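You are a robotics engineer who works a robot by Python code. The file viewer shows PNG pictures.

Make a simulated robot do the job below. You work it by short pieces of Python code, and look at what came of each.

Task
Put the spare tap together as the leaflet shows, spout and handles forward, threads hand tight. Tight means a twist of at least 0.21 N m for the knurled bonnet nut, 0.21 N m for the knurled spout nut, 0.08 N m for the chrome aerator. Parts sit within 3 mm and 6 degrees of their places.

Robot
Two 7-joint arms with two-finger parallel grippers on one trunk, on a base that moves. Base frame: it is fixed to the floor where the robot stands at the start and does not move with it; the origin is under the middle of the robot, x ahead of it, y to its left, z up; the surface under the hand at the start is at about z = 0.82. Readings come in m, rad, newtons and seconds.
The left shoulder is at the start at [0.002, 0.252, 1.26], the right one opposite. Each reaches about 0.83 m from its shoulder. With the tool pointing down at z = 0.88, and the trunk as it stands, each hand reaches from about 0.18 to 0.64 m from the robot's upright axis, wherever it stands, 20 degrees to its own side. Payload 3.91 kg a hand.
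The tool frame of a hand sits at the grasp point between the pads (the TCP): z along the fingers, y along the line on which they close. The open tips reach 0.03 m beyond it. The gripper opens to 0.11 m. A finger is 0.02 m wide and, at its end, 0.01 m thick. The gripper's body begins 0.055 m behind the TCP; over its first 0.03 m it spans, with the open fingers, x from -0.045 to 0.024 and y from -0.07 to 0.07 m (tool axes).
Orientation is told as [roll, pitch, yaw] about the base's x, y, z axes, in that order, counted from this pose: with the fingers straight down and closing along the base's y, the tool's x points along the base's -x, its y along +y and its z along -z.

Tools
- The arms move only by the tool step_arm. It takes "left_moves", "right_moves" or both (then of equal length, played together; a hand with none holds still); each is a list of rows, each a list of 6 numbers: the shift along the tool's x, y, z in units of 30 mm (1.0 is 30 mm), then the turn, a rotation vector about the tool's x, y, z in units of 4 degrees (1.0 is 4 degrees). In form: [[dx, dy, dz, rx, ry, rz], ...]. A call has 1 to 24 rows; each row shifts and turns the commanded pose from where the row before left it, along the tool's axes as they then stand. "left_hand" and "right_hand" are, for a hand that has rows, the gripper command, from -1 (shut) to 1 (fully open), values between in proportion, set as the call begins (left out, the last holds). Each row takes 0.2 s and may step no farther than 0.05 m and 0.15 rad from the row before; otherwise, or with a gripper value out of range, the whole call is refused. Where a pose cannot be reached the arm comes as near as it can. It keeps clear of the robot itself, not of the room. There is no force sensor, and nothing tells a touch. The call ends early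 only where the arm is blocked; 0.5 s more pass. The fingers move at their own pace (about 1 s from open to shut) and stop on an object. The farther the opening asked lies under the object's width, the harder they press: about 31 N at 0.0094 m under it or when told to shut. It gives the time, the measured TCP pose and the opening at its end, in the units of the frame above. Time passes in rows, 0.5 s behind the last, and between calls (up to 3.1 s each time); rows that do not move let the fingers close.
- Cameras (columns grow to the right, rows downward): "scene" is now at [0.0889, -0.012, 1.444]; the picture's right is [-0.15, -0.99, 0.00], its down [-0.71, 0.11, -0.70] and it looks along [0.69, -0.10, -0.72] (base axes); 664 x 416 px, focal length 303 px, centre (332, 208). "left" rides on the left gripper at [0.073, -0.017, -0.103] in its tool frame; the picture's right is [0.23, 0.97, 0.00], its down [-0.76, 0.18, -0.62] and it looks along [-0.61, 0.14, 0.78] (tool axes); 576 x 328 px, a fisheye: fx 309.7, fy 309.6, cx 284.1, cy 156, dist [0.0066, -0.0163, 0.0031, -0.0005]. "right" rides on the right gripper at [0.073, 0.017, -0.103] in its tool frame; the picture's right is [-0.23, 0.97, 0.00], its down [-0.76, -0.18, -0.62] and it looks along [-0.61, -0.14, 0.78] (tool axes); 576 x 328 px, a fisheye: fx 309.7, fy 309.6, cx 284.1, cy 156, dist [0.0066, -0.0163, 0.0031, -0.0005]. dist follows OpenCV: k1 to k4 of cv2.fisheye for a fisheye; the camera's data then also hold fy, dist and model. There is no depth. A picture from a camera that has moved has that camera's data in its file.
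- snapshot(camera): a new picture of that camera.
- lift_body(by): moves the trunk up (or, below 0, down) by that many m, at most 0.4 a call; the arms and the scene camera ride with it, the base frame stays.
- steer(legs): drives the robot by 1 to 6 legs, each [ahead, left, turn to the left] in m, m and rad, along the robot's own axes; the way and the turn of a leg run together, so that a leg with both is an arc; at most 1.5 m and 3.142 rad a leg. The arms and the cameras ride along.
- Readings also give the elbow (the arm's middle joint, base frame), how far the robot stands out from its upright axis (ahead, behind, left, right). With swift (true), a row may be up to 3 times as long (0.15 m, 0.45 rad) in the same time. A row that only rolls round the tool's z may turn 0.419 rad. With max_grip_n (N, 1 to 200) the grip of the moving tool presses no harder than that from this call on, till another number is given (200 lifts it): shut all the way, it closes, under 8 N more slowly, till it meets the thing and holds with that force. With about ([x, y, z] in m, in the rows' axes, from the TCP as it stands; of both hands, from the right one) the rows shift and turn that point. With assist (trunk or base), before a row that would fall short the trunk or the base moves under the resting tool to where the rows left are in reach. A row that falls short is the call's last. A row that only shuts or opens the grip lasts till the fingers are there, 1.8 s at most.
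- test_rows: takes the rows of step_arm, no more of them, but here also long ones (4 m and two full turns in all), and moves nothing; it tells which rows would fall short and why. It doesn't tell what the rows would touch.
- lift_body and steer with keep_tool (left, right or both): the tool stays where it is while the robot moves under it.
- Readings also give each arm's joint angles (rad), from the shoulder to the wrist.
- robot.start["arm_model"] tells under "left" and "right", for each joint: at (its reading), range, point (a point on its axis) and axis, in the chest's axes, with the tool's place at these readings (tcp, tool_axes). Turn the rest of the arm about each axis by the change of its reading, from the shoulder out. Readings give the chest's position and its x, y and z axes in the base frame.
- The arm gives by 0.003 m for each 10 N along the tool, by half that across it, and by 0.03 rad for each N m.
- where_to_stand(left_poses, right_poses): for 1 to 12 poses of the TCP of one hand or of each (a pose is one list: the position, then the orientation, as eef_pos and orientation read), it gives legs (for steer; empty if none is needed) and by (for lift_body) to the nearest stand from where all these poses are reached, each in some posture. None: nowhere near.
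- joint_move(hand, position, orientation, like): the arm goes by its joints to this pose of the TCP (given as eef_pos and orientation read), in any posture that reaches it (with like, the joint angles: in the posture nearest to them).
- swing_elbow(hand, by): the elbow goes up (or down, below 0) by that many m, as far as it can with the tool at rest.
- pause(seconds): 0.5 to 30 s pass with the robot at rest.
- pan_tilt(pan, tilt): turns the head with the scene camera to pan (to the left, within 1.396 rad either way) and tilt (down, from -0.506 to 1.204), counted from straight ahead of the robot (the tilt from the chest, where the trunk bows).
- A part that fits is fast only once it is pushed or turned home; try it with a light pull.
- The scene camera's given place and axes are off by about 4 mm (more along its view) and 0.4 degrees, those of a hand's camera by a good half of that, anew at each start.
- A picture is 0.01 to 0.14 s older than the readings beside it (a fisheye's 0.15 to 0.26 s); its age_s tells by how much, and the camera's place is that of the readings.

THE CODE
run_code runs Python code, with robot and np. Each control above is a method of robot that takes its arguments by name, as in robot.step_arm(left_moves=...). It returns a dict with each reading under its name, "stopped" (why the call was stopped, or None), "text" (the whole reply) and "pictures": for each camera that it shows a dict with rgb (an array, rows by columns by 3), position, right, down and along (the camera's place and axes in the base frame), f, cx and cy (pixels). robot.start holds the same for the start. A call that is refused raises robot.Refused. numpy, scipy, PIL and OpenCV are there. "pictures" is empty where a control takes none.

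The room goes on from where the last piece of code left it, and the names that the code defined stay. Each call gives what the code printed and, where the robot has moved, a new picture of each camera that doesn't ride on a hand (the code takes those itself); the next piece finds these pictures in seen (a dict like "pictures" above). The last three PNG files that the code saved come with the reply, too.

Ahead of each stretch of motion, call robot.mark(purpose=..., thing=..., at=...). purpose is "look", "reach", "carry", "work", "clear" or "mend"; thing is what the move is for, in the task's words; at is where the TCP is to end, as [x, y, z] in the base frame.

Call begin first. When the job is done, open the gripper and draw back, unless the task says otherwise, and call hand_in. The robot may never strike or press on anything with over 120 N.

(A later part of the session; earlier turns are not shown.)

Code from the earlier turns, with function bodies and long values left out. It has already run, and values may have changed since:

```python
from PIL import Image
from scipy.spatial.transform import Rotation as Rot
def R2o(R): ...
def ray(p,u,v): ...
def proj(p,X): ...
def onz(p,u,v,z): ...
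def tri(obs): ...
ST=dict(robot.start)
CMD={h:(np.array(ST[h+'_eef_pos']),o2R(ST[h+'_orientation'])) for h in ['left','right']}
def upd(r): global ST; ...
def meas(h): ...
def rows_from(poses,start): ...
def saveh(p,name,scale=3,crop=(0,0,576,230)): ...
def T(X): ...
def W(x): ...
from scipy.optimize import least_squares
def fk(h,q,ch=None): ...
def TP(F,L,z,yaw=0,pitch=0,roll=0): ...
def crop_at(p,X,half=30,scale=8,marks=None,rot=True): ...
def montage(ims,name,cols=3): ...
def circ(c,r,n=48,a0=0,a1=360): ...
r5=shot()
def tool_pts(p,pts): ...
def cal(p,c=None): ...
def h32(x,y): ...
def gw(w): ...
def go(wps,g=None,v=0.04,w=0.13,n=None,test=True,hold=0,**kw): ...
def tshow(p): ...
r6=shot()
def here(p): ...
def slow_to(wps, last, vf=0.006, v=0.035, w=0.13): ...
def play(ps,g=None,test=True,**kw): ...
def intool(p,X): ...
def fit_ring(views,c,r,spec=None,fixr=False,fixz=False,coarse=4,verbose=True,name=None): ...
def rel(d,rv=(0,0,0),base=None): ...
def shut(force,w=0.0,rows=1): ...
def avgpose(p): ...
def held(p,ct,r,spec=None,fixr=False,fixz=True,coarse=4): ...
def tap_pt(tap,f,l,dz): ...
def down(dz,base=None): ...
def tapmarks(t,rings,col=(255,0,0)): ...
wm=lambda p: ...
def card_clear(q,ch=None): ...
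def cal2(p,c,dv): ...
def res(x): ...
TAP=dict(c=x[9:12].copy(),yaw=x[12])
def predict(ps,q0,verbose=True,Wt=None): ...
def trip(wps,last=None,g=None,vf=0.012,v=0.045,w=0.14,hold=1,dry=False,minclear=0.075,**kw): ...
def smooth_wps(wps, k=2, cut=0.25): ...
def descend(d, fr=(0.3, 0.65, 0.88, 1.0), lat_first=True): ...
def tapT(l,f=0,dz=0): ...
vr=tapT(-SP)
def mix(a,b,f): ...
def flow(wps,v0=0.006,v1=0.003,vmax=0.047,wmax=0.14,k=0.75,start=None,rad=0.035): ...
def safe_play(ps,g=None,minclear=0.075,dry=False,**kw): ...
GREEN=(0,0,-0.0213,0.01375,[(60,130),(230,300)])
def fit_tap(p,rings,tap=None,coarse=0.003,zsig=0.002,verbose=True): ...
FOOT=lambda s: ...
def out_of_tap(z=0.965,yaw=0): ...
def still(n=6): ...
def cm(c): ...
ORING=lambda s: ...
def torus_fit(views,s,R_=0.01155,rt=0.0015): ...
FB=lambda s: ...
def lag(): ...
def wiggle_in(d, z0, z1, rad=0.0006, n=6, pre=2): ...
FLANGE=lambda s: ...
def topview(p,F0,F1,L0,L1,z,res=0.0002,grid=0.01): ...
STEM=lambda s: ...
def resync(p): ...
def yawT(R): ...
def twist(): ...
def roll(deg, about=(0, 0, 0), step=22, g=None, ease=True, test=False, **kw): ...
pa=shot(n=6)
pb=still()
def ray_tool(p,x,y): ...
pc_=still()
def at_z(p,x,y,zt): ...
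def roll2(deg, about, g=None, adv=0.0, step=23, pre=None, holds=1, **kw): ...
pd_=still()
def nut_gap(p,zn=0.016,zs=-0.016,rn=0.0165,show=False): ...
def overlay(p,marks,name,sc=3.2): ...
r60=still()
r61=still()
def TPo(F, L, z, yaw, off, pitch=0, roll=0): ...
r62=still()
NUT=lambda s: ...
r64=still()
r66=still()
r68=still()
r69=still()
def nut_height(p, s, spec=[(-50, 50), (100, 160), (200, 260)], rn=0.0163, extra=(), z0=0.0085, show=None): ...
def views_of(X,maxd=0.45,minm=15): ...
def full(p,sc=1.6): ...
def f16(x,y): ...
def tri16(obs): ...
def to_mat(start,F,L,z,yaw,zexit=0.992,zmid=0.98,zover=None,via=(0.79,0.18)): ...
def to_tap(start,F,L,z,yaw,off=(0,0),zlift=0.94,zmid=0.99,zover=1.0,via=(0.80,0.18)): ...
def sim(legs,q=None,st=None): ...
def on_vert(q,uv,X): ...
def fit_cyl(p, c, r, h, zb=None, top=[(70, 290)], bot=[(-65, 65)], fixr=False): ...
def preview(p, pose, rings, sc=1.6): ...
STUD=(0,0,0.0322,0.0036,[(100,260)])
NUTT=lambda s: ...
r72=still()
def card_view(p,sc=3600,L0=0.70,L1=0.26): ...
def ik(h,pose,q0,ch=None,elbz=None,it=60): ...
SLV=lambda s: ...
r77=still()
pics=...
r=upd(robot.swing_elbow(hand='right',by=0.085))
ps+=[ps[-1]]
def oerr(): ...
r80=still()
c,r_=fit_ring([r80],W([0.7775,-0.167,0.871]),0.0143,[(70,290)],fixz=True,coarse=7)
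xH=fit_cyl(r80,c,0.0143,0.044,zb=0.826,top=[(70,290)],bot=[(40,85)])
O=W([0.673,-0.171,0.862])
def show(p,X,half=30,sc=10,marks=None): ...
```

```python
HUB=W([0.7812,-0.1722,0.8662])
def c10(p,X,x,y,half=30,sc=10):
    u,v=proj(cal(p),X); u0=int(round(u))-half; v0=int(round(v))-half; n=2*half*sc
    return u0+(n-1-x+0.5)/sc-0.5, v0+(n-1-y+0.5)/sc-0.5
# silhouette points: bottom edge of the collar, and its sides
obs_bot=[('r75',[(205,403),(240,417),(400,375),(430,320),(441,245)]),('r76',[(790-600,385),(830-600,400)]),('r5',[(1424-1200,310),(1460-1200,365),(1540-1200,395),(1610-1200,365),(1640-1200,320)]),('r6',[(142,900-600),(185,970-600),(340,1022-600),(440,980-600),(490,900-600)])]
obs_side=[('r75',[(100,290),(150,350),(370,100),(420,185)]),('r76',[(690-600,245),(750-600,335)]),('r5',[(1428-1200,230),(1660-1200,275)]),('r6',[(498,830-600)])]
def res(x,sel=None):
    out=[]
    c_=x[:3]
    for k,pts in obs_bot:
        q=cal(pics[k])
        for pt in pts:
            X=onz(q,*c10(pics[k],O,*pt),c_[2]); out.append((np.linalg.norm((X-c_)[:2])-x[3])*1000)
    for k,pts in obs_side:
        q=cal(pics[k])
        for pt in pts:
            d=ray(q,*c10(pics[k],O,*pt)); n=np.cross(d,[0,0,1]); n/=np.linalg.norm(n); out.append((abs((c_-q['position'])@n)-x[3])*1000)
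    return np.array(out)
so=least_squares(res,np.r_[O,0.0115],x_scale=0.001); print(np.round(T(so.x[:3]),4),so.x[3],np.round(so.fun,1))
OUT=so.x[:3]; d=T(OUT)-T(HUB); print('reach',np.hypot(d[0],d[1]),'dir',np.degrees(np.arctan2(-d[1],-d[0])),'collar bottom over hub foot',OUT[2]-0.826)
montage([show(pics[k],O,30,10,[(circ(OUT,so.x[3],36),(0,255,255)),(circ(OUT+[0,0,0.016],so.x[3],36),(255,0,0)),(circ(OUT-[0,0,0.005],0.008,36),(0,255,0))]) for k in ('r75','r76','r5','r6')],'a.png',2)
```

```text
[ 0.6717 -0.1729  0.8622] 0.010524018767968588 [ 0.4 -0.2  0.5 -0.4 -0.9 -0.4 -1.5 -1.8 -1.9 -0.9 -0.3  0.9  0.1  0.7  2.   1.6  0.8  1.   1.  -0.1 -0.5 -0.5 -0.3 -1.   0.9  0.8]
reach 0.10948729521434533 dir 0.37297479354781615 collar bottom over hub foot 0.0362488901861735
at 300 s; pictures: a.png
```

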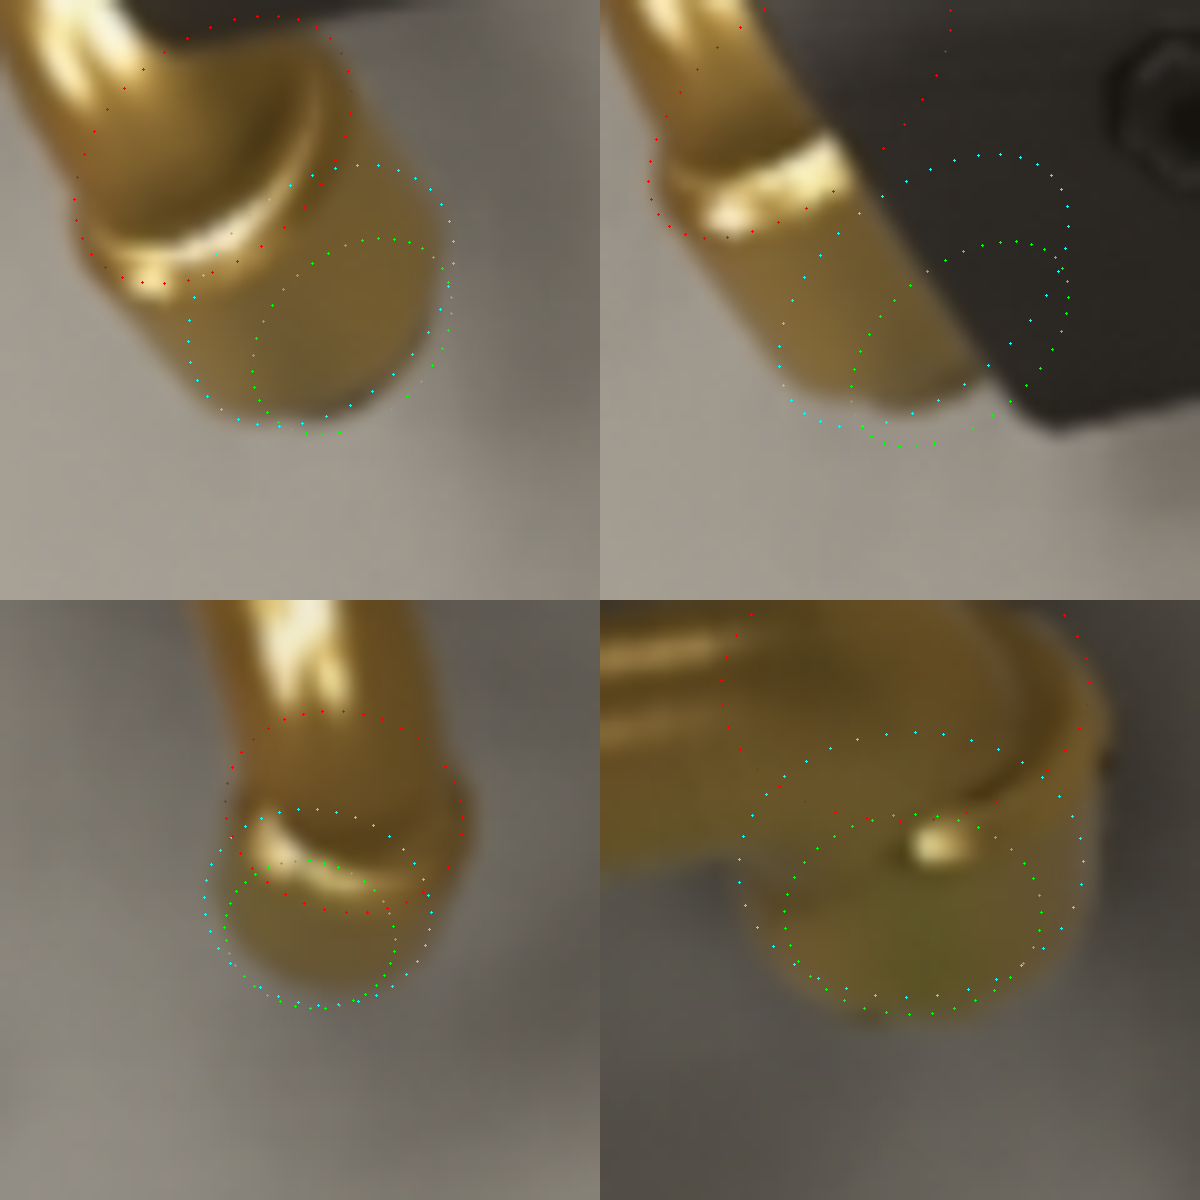

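```python
ps=descend([-0.0025,-0.0050,0.0440]); play(ps+[ps[-1]]); shut(200)
r81=still(); saveh(r81,'a.png',3.2); print(lag(),oerr())
h1=held(r81,[0,0.0003,0.006],0.0147,[(120,240),(-60,60)],fixr=True); h2=held(r81,h1[0],0.0073,coarse=2)
h3=held(r81,h1[0],0.0147,[(120,240),(-60,60)],fixr=True,fixz=False,coarse=0); print('hub top by height',intool(r81,HUB))
```

```text
t 301.3 T [ 0.7828 -0.169   0.8725] w 0.043 q [ 1.56  1.96 -2.27  1.18  2.02 -0.85 -0.05] elbT [ 0.544 -0.14   1.258]
t 302.1 T [ 0.783  -0.1717  0.8726] w 0.0296 q [ 1.56  1.96 -2.27  1.18  2.02 -0.85 -0.05] elbT [ 0.542 -0.139  1.258]
0.0015836790384310406 (array([-0.002 , -0.003 , -0.0037]), array([-0.0004, -0.0018, -0.003 ]), array([0.0029, 0.0003, 0.0015]), array([0.0022, 0.0001, 0.0017]))
held [0.001 0.    0.006] r 0.0147
held [ 0.0012 -0.0001  0.006 ] r 0.00753
held [0.0013 0.0001 0.0054] r 0.0147
hub top by height [ 0.002  -0.0009  0.0042]
at 303 s; pictures: scene, a.png
```

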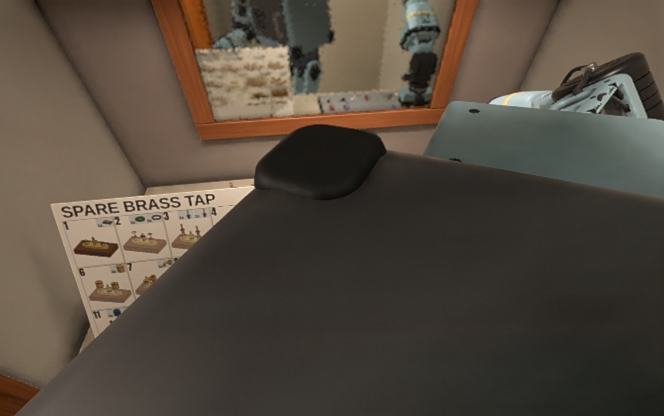

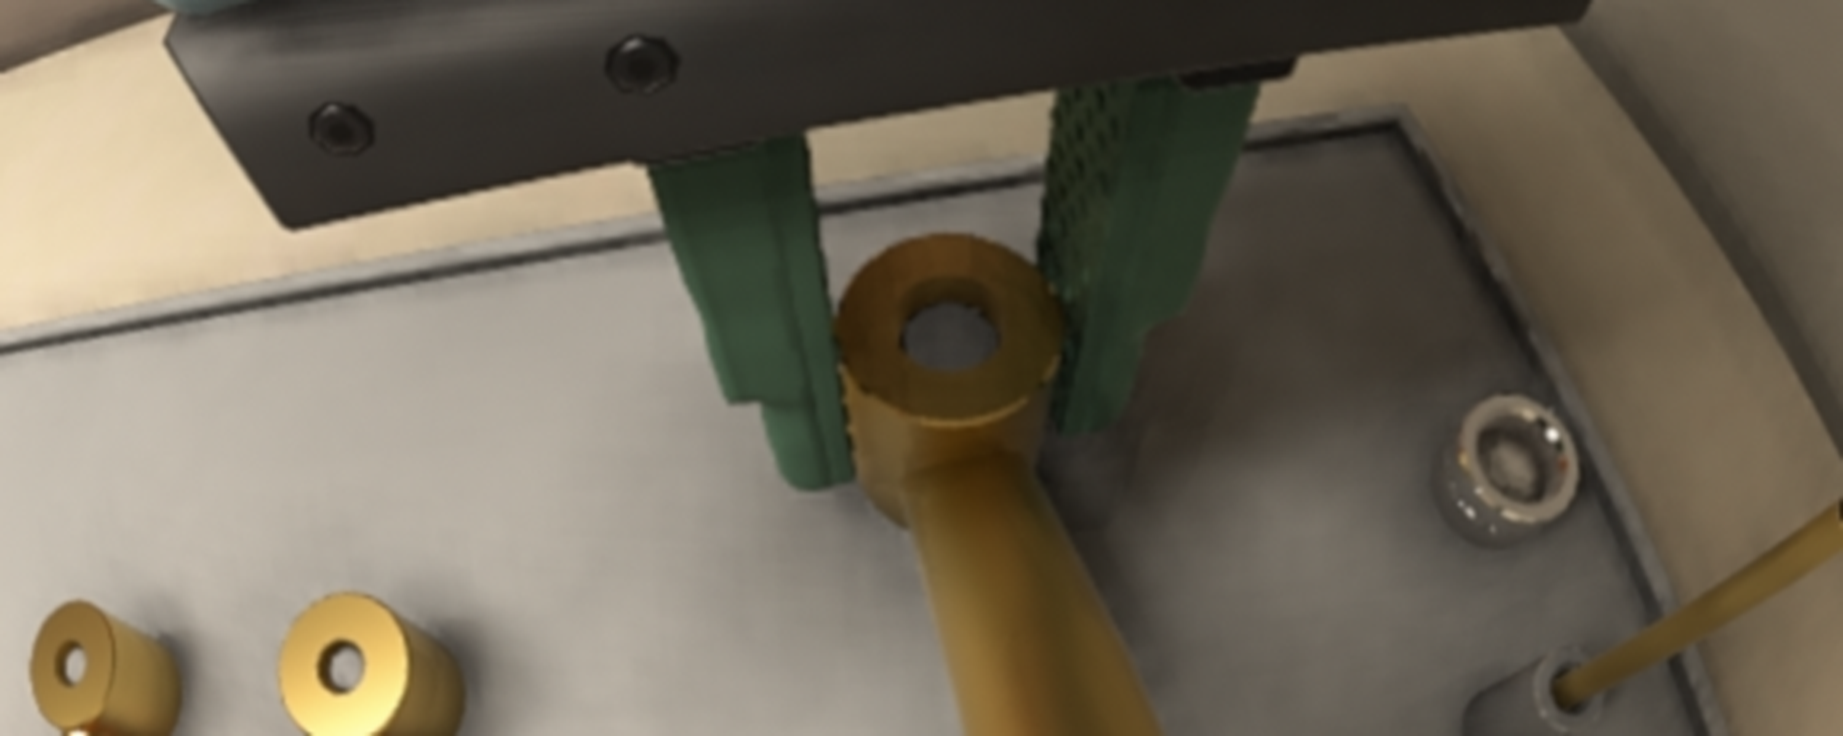

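```python
hh=np.array([0.0014,0.0001,0.0052])
def tri32(obs):
    X,e=tri([(cal(p),*h32(x,y)) for p,x,y in obs]); print(np.round(T(X),4),e); return X
G0=tri32([(pa,360,413),(pb,1485,345),(r62,298,677),(r66,1670,342),(r68,1485,215)])
Lg=T(G0)[1]
def on_L(p,x,y,L):
    q=cal(p); o=T(np.array(q['position'])); d=T(np.array(q['position'])+ray(q,*h32(x,y)))-o; return o+d*(L-o[1])/d[1]
for p_,x,y in ((pa,0,60),(pa,150,235),(pb,1760,0),(r62,0,455),(r66,1843,40),(r68,1680,0)): print(np.round(on_L(p_,x,y,Lg),3))
for p_,x,y in ((pa,282,722),(pb,1288,145),(pd_,1272,125)): print('foot corner',np.round(T(onz(cal(p_),*h32(x,y),0.823)),3))
for p_,x,y in ((pc_,482,600),(pc_,895,148),(r66,233,370),(r66,1340,375),(r77,1332,968-313),(r72,1590,762-313)): print('board corner',np.round(T(onz(cal(p_),*h32(x,y),0.851)),3))
```

```text
[0.764  0.3974 0.9381] [array([-102.2,  160.3]), array([-34. , -33.2]), array([-64.8,  53.5]), array([237.9, 138.5]), array([50.5, 72.3])]
[0.484 0.397 0.889]
[0.504 0.397 0.797]
[0.816 0.397 1.012]
[1.025 0.397 1.19 ]
[1.042 0.397 1.092]
[0.697 0.397 0.944]
foot corner [0.677 0.259 0.823]
foot corner [0.678 0.263 0.823]
foot corner [0.677 0.262 0.823]
board corner [0.887 0.28  0.851]
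board corner [0.749 0.279 0.851]
board corner [0.888 0.279 0.851]
board corner [0.749 0.495 0.851]
board corner [0.749 0.279 0.851]
board corner [0.887 0.277 0.851]
at 303 s; pictures: none, as the robot has not moved
```

```python
for nm,p_,x,y in (('pa',pa,360,413),('pb',pb,1485,345),('pd',pd_,1478,318),('r62',r62,298,677),('r64',r64,222,622),('r66',r66,1670,342),('r68',r68,1485,215),('r69',r69,1785,722)): print(nm,np.round(T(onz(cal(p_),*h32(x,y),0.823)),3))
for p_,x,y,Lg in ((pa,0,60,None),(pb,1760,0,None),(r62,0,455,None),(r66,1843,40,None),(r68,1680,0,None)):
    for Lg in (0.335,0.405): print(np.round(on_L(p_,x,y,Lg),3),end='  ')
    print()
```

```text
pa [0.665 0.342 0.823]
pb [0.665 0.345 0.823]
pd [0.664 0.344 0.823]
r62 [0.664 0.343 0.823]
r64 [0.667 0.342 0.823]
r66 [0.663 0.594 0.823]
r68 [0.663 0.343 0.823]
r69 [0.663 0.594 0.823]
[0.642 0.335 0.952]  [0.464 0.405 0.882]  
[0.602 0.335 0.922]  [0.842 0.405 1.023]  
[0.567 0.335 0.882]  [1.08  0.405 1.227]  
[1.171 0.335 1.146]  [1.026 0.405 1.085]  
[0.63  0.335 0.902]  [0.705 0.405 0.949]
at 303 s; pictures: none, as the robot has not moved
```

```python
c=T(CMD['right'][0]); PC=(0.8172,0.3877)
ps=flow([TP(c[0],c[1],0.975,2),TP(0.815,0.15,0.998,2),TPo(PC[0],PC[1],1.014,2,hh),TPo(PC[0],PC[1],0.976,2,hh)],v0=0.005,vmax=0.042,rad=0.03); ps+=[ps[-1]]
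print(np.array([np.r_[T(p[0]),yawT(p[1])] for p in ps]).round(3))
safe_play(ps,dry=True); print(robot.test_rows(right_moves=rows_from(ps[:24],CMD['right']))['text'])
```

```text
[[ 0.78  -0.172  0.877  2.   ]
 [ 0.78  -0.172  0.89   2.   ]
 [ 0.78  -0.17   0.923  2.   ]
 [ 0.782 -0.156  0.962  2.   ]
 [ 0.786 -0.118  0.977  2.   ]
 [ 0.79  -0.077  0.982  2.   ]
 [ 0.795 -0.035  0.985  2.   ]
 [ 0.799  0.006  0.988  2.   ]
 [ 0.804  0.048  0.991  2.   ]
 [ 0.808  0.089  0.994  2.   ]
 [ 0.812  0.131  0.997  2.   ]
 [ 0.815  0.172  0.999  2.   ]
 [ 0.816  0.214  1.002  2.   ]
 [ 0.817  0.256  1.005  2.   ]
 [ 0.817  0.297  1.008  2.   ]
 [ 0.818  0.339  1.01   2.   ]
 [ 0.818  0.378  1.005  2.   ]
 [ 0.819  0.388  0.988  2.   ]
 [ 0.819  0.388  0.979  2.   ]
 [ 0.819  0.388  0.976  2.   ]
 [ 0.819  0.388  0.976  2.   ]]
end q [ 1.35  1.06 -1.34  1.29  1.43 -1.46  1.14] elb [0.675 0.117 1.204] min clear 0.138 at row 19 max j2 2.11 min margin [1.42 0.46 0.32 0.83 0.86 0.49 1.85] err 0.0
rows 21
every row is in reach
at 303 s; pictures: scene
```

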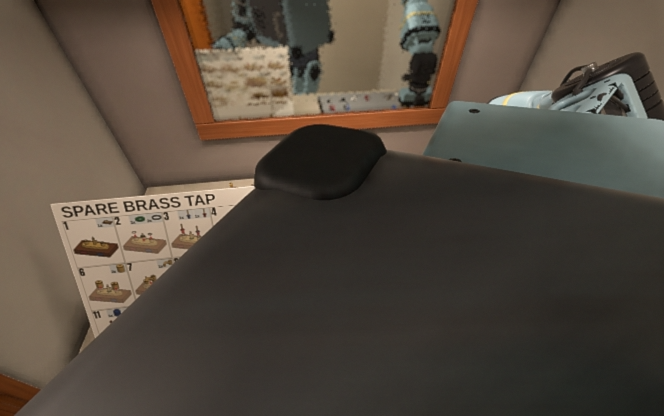

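```python
up=[TP(c[0],c[1],c[2]+dz,2) for dz in (0.003,0.009,0.017,0.026,0.036,0.050)]
ps=up+flow([TP(c[0],c[1],0.978,2),TP(0.815,0.15,0.998,2),TPo(PC[0],PC[1],1.014,2,hh),TPo(PC[0],PC[1],0.976,2,hh)],v0=0.022,vmax=0.046,rad=0.03,start=up[-1]); ps+=[ps[-1]]
robot.mark(purpose='carry',thing='spout',at=[float(x) for x in W([PC[0],PC[1],0.919])])
print(len(ps)); safe_play(ps)
r82=still()
STM=lambda s:(0,0.051*s,0.0432,0.004,[(80,280)])
RG=[STM(1),STM(-1),SLV(1),SLV(-1)]
overlay(r82,tapmarks(TAP,RG+[GREEN,STUD]),'a.png')
h1=held(r82,hh,0.0147,[(120,240),(-60,60)],fixr=True,coarse=2); h2=held(r82,hh,0.0075,coarse=2); print(oerr())
```

```text
24
end q [ 1.35  1.06 -1.33  1.29  1.43 -1.46  1.14] elb [0.675 0.117 1.203] min clear 0.138 at row 22 max j2 2.12 min margin [1.42 0.45 0.31 0.83 0.85 0.49 1.85] err 0.0
rows 24
t 307.7 T [0.8217 0.3889 0.9765] w 0.0296 q [ 1.35  1.06 -1.33  1.28  1.43 -1.47  1.13] elbT [0.678 0.119 1.202]
held [0.0014 0.0001 0.0052] r 0.0147
held [0.0016 0.0001 0.0052] r 0.00733
(array([-0.002 , -0.001 , -0.0057]), array([-0.0005,  0.0008, -0.004 ]), array([0.0032, 0.001 , 0.0005]), array([0.0021, 0.001 , 0.001 ]))
at 308 s; pictures: scene, a.png
```

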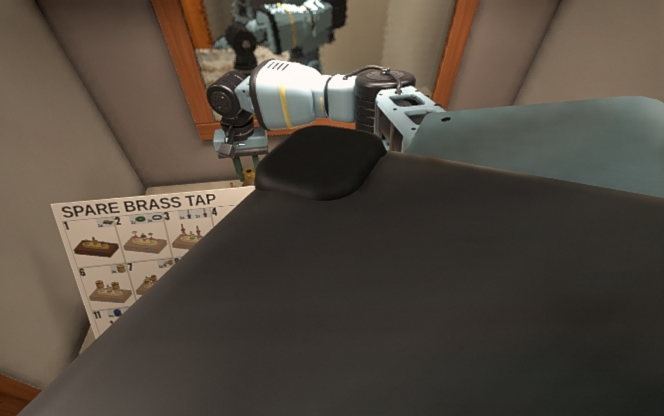

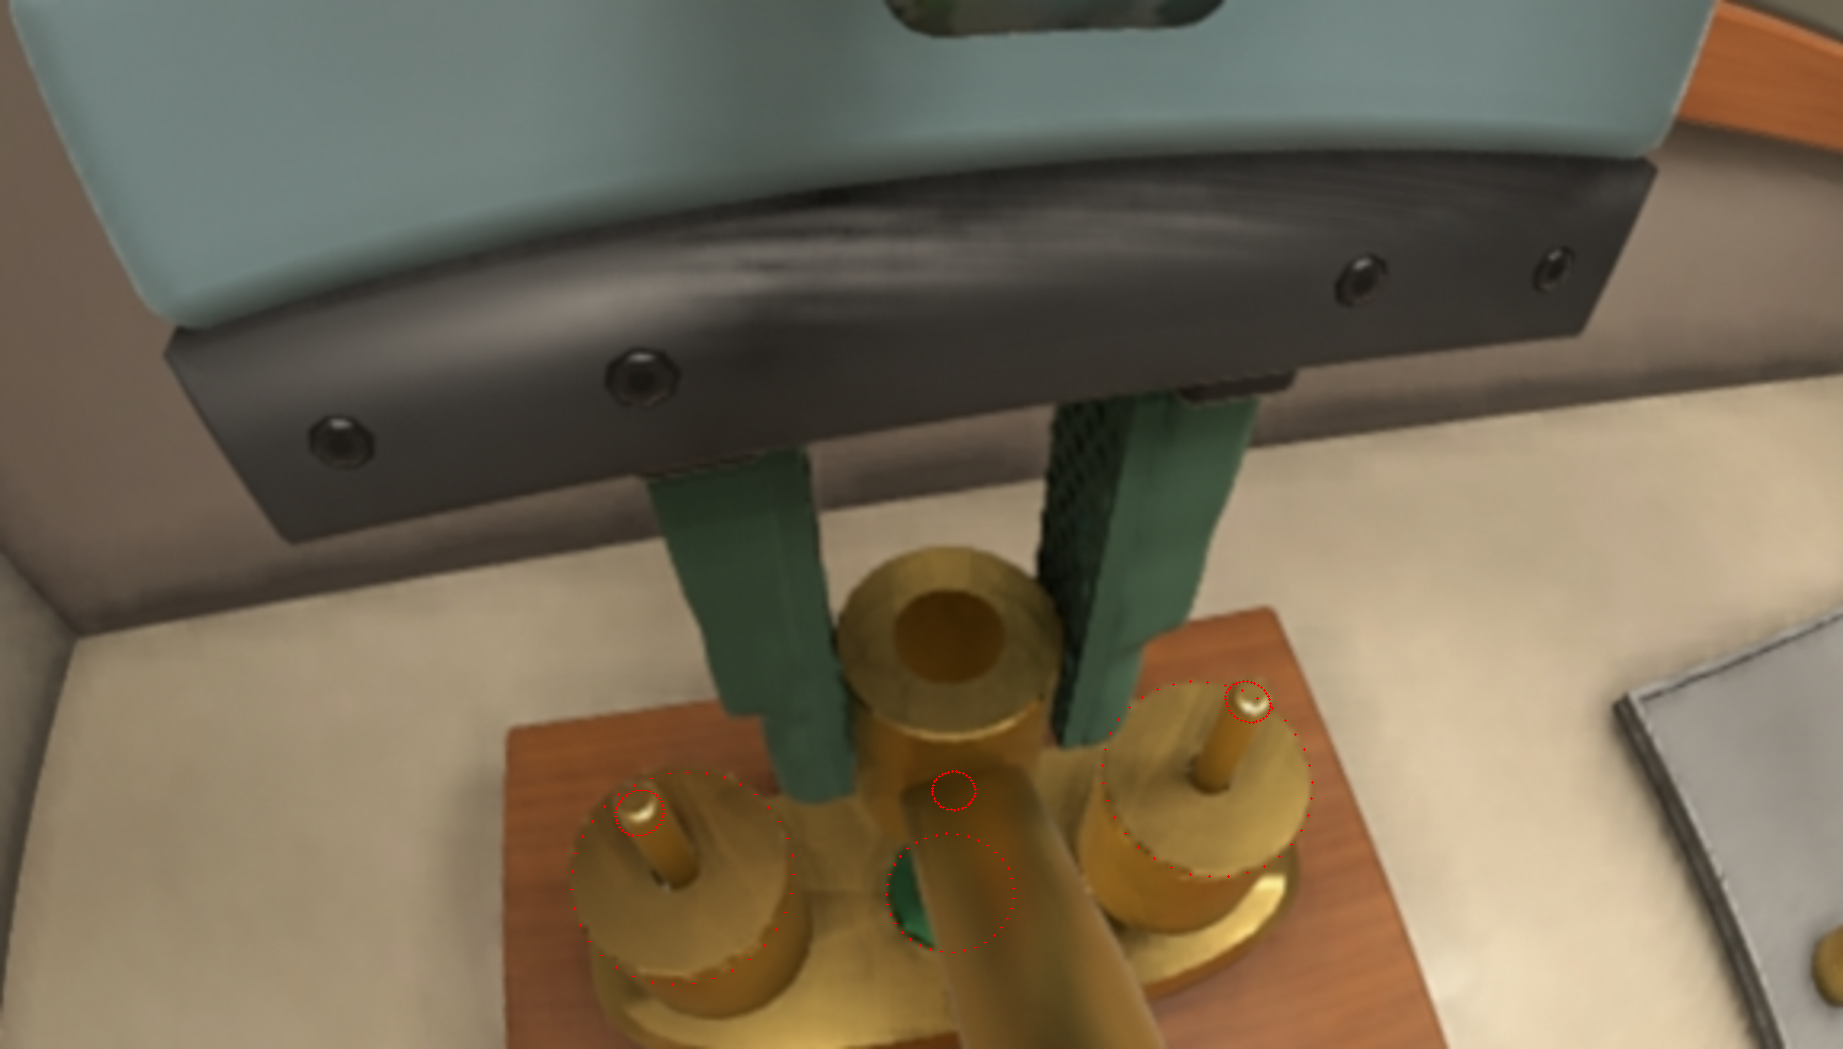

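```python
SLF=lambda s,sp:(0,0.051*s,-0.0245,0.0212,sp)
RG=[STM(1),STM(-1),(0,0.051,0.0145,0.0212,[(-40,40),(90,160),(210,280)]),(0,-0.051,0.0145,0.0212,[(-40,40),(90,200)]),SLF(1,[(-50,50)]),SLF(-1,[(-50,50)]),(0,0,-0.0225,0.01375,[(-100,-40)])]
for zs in (0.002,0.0003):
    t1=fit_tap(r82,RG,dict(c=TAP['c']+[0,0,0.0002],yaw=TAP['yaw']),coarse=0.0015,zsig=zs)
    print('stud top',intool(r82,tap_pt(t1,0,0,0.032)),'shoulder',intool(r82,tap_pt(t1,0,0,0.0205)),'washer',intool(r82,tap_pt(t1,0,0,-0.0213)))
    d=intool(r82,tap_pt(t1,-0.11,0,0))-intool(r82,tap_pt(t1,0,0,0)); print('tap front in tool',d,np.degrees(np.arctan2(d[1],d[0])))
f1=held(r81,hh+[0,0,0.040],0.0147,[(-90,-35)],fixr=True,coarse=2)
d=intool(r81,OUT)-intool(r81,HUB); print('spout dir in tool',d,np.degrees(np.arctan2(d[1],d[0])))
montage([show(r81,tool_pts(r81,[0,0,0.03]),50,7,[(circ(tool_pts(r81,f1[0]),0.0147,36),(0,255,255)),(circ(tool_pts(r81,hh+[0,0,0.04]),0.0147,36),(255,0,0))]),show(r82,tool_pts(r82,[0,0,0.03]),50,7,[(circ(tool_pts(r82,f1[0]),0.0147,36),(0,255,255))]+tapmarks(t1,RG))],'a.png')
```

```text
tap T [0.8182 0.3887 0.894 ] yaw -0.15 rms [(0.59, 28), (0.57, 27), (0.55, 28), (0.7, 22), (0.34, 16), (0.43, 11), (0.72, 10)]
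stud top [ 0.0027 -0.0006  0.0504] shoulder [ 0.0027 -0.0007  0.0619] washer [ 0.0027 -0.0008  0.1037]
tap front in tool [ 0.1099  0.0045 -0.    ] 2.3617261929426747
tap T [0.8181 0.3887 0.8941] yaw -0.15 rms [(0.58, 26), (0.55, 27), (0.56, 28), (0.69, 22), (0.37, 17), (0.6, 12), (0.72, 10)]
stud top [ 0.0027 -0.0006  0.0503] shoulder [ 0.0027 -0.0007  0.0618] washer [ 0.0027 -0.0008  0.1036]
tap front in tool [ 0.1099  0.0045 -0.    ] 2.3656300593722617
held [0.0009 0.0005 0.0452] r 0.0147
spout dir in tool [0.1094 0.0035 0.0038] 1.8474413555773679
at 308 s; pictures: a.png
```

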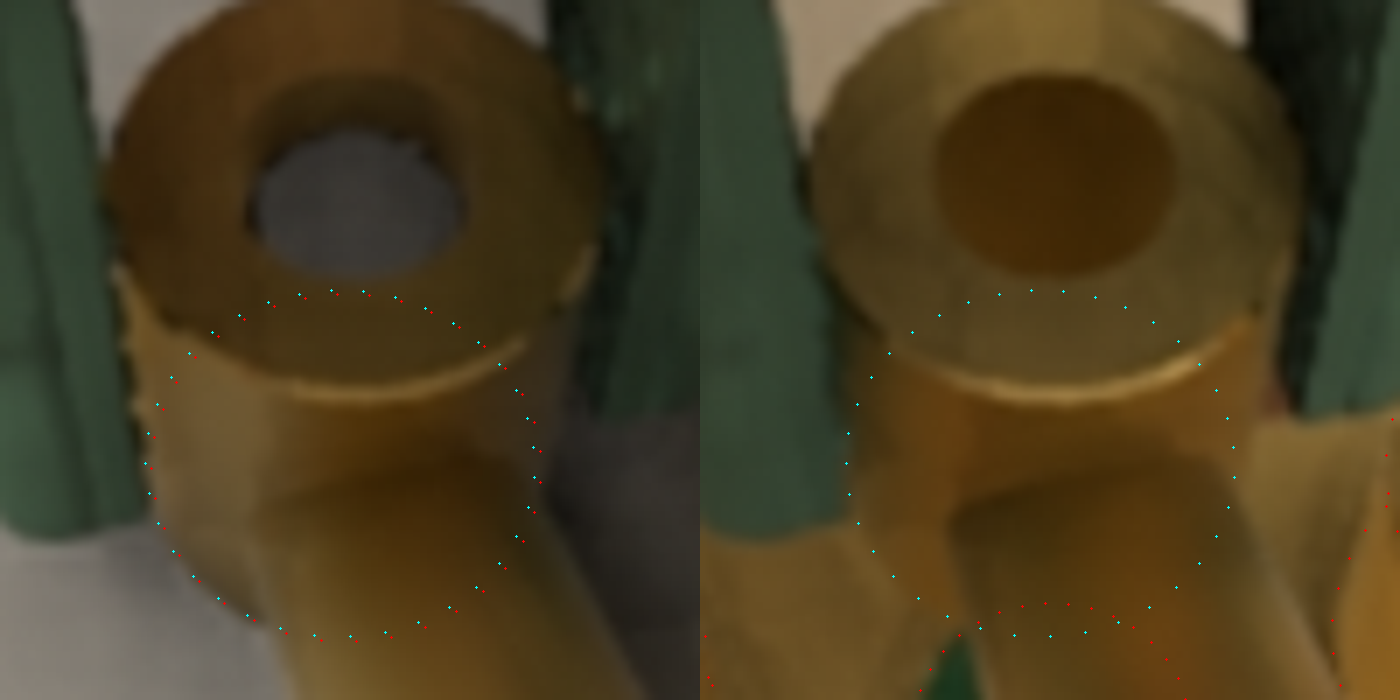

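```python
l0_=lag(); ps=wiggle_in([0.0017,-0.0009],0.0145,0.0215,rad=0.0007,n=6,pre=3); play(ps); print(l0_,lag())
r83=still(); saveh(r83,'a.png',3.2); print(lag())
h1=held(r83,hh,0.0147,[(120,240),(-60,60)],fixr=True,coarse=2)
t1=fit_tap(r83,RG,dict(c=TAP['c']+[0,0,0.0002],yaw=0.0),coarse=0.002,zsig=0.001)
print('stud top',intool(r83,tap_pt(t1,0,0,0.032)),'shoulder',intool(r83,tap_pt(t1,0,0,0.0205)),'washer',intool(r83,tap_pt(t1,0,0,-0.0213)))
```

```text
t 310.2 T [0.8198 0.3875 0.9551] w 0.0296 q [ 1.31  1.05 -1.33  1.27  1.42 -1.42  1.13] elbT [0.671 0.122 1.195]
0.0007562828317535519 0.0004651545864484685
0.0006419869829216163
held [0.0014 0.0001 0.0052] r 0.0147
tap T [0.8181 0.3869 0.8946] yaw 0.06 rms [(0.51, 26), (0.74, 23), (0.52, 26), (0.48, 25), (0.46, 17), (0.46, 15), (0.44, 6)]
stud top [0.0009 0.0009 0.0287] shoulder [0.0009 0.0009 0.0402] washer [0.0009 0.0009 0.082 ]
at 311 s; pictures: scene, a.png
```

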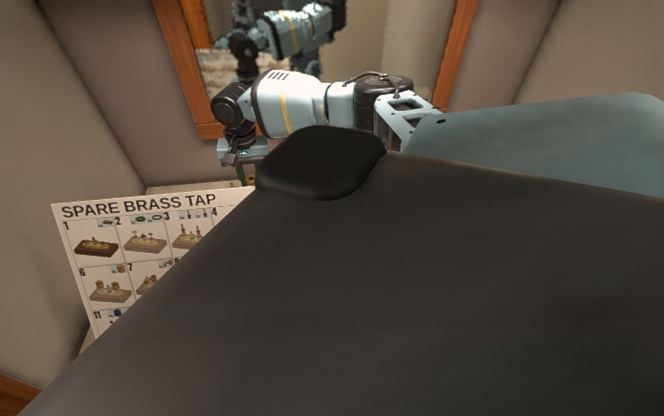

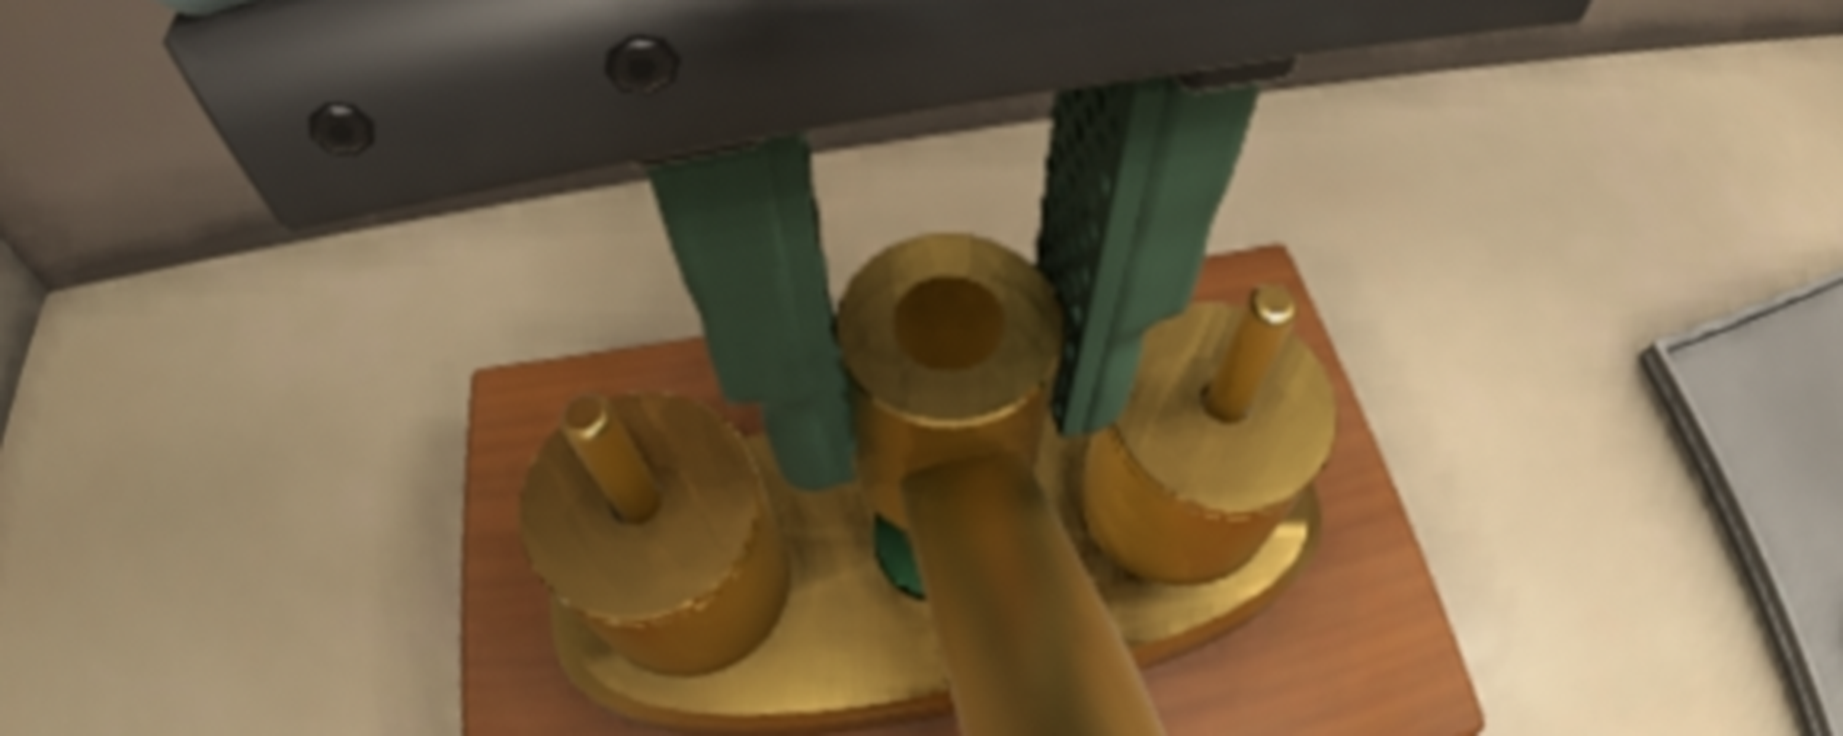

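```python
ps=descend([0,0.0005,0.0368+0.0025],fr=(0.12,0.32,0.54,0.74,0.89,0.97,1.0)); play(ps+[ps[-1]])
print(lag()); r84=still(); print(lag(),oerr())
h1=held(r84,hh,0.0147,[(120,240),(-60,60)],fixr=True,coarse=2)
RG2=[STM(1),STM(-1),(0,0.051,0.0145,0.0212,[(-40,40),(210,280)]),(0,-0.051,0.0145,0.0212,[(-40,40),(90,160)]),SLF(1,[(-50,50)]),SLF(-1,[(-50,50)]),STUD]
t1=fit_tap(r84,RG2,dict(c=TAP['c']+[0,0,0.0002],yaw=0.0),coarse=0.002,zsig=0.001)
print('stud top',intool(r84,tap_pt(t1,0,0,0.032)),'shoulder',intool(r84,tap_pt(t1,0,0,0.0205)),'washer',intool(r84,tap_pt(t1,0,0,-0.0213)))
overlay(r84,tapmarks(t1,RG2+[GREEN]),'a.png')
```

```text
t 312.4 T [0.8209 0.3873 0.9192] w 0.0296 q [ 1.25  1.01 -1.33  1.21  1.4  -1.36  1.11] elbT [0.669 0.128 1.18 ]
0.00474151740273665
0.004688639903549063 (array([-0.003 ,  0.003 , -0.0027]), array([-0.0032,  0.0004, -0.0028]), array([0.004 , 0.0002, 0.004 ]), array([0.0033, 0.0016, 0.0054]))
held [ 0.0015 -0.0001  0.0052] r 0.0147
tap T [0.8178 0.3872 0.8939] yaw -0.01 rms [(0.37, 32), (0.21, 33), (0.52, 21), (0.68, 14), (0.83, 16), (0.61, 14), (0.8, 15)]
stud top [ 0.0019  0.0003 -0.0073] shoulder [0.0019 0.0003 0.0042] washer [0.0019 0.0001 0.046 ]
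at 313 s; pictures: scene, a.png
```

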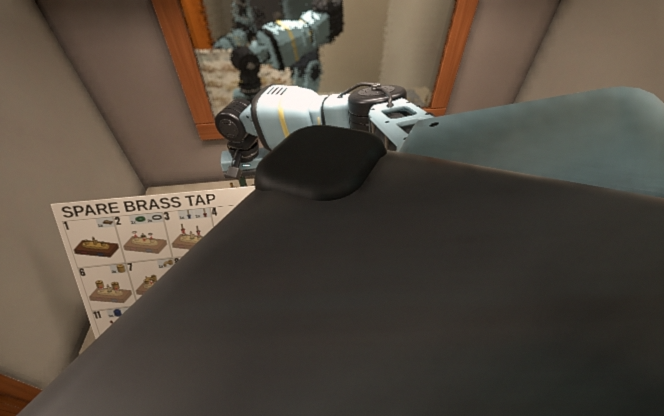

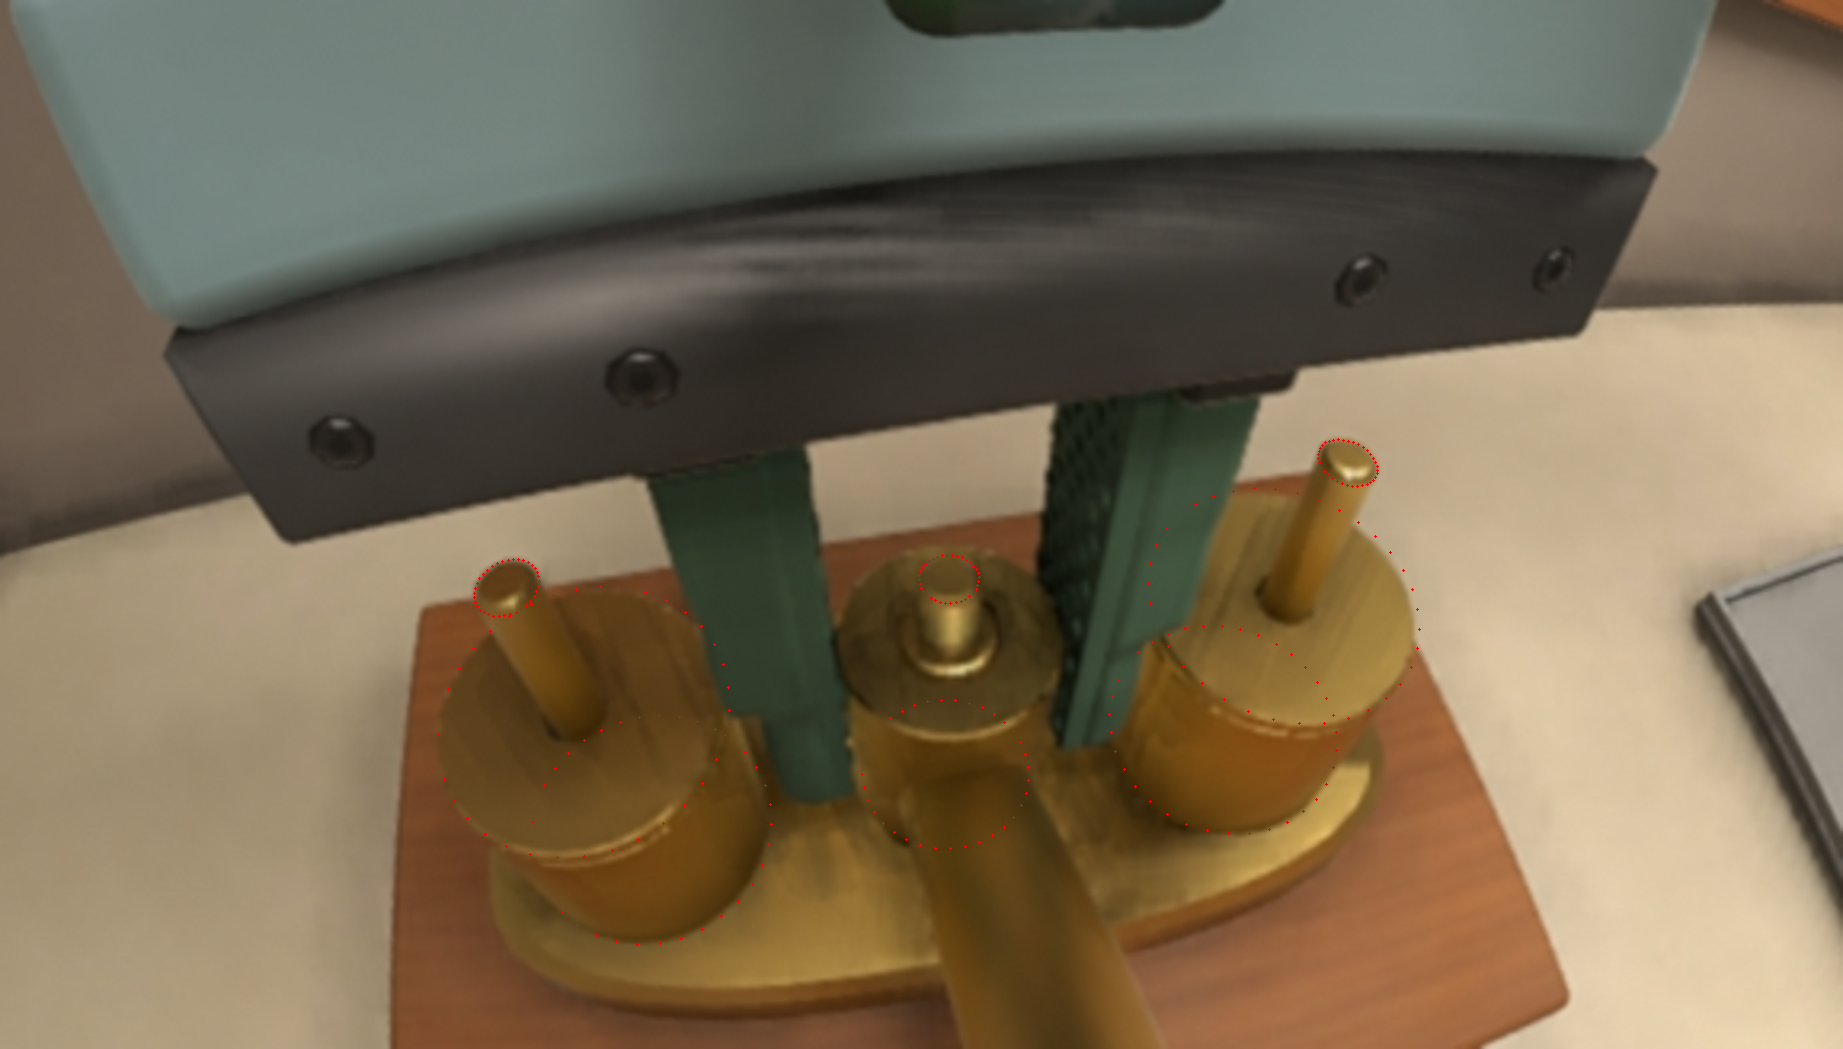

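```python
def grid_crop(p,x0,y0,x1,y1,sc):
    # crop of the rotated picture in raw-size pixels
    a=np.ascontiguousarray(p['rgb'][::-1,::-1]); im=Image.fromarray(a).crop((x0,y0,x1,y1)).resize(((x1-x0)*sc,(y1-y0)*sc),Image.BICUBIC); return np.array(im)
def tube_pts(c,ang=0.0):
    # c: hub foot centre in base; rough centre line
    return None
montage([grid_crop(r6,80,110,330,270,4),grid_crop(r60,426,168,576,328,4),grid_crop(r61,426,138,576,328,4),grid_crop(r5,280,110,400,230,6)],'a.png',2)
```

```text
at 313 s; pictures: a.png
```

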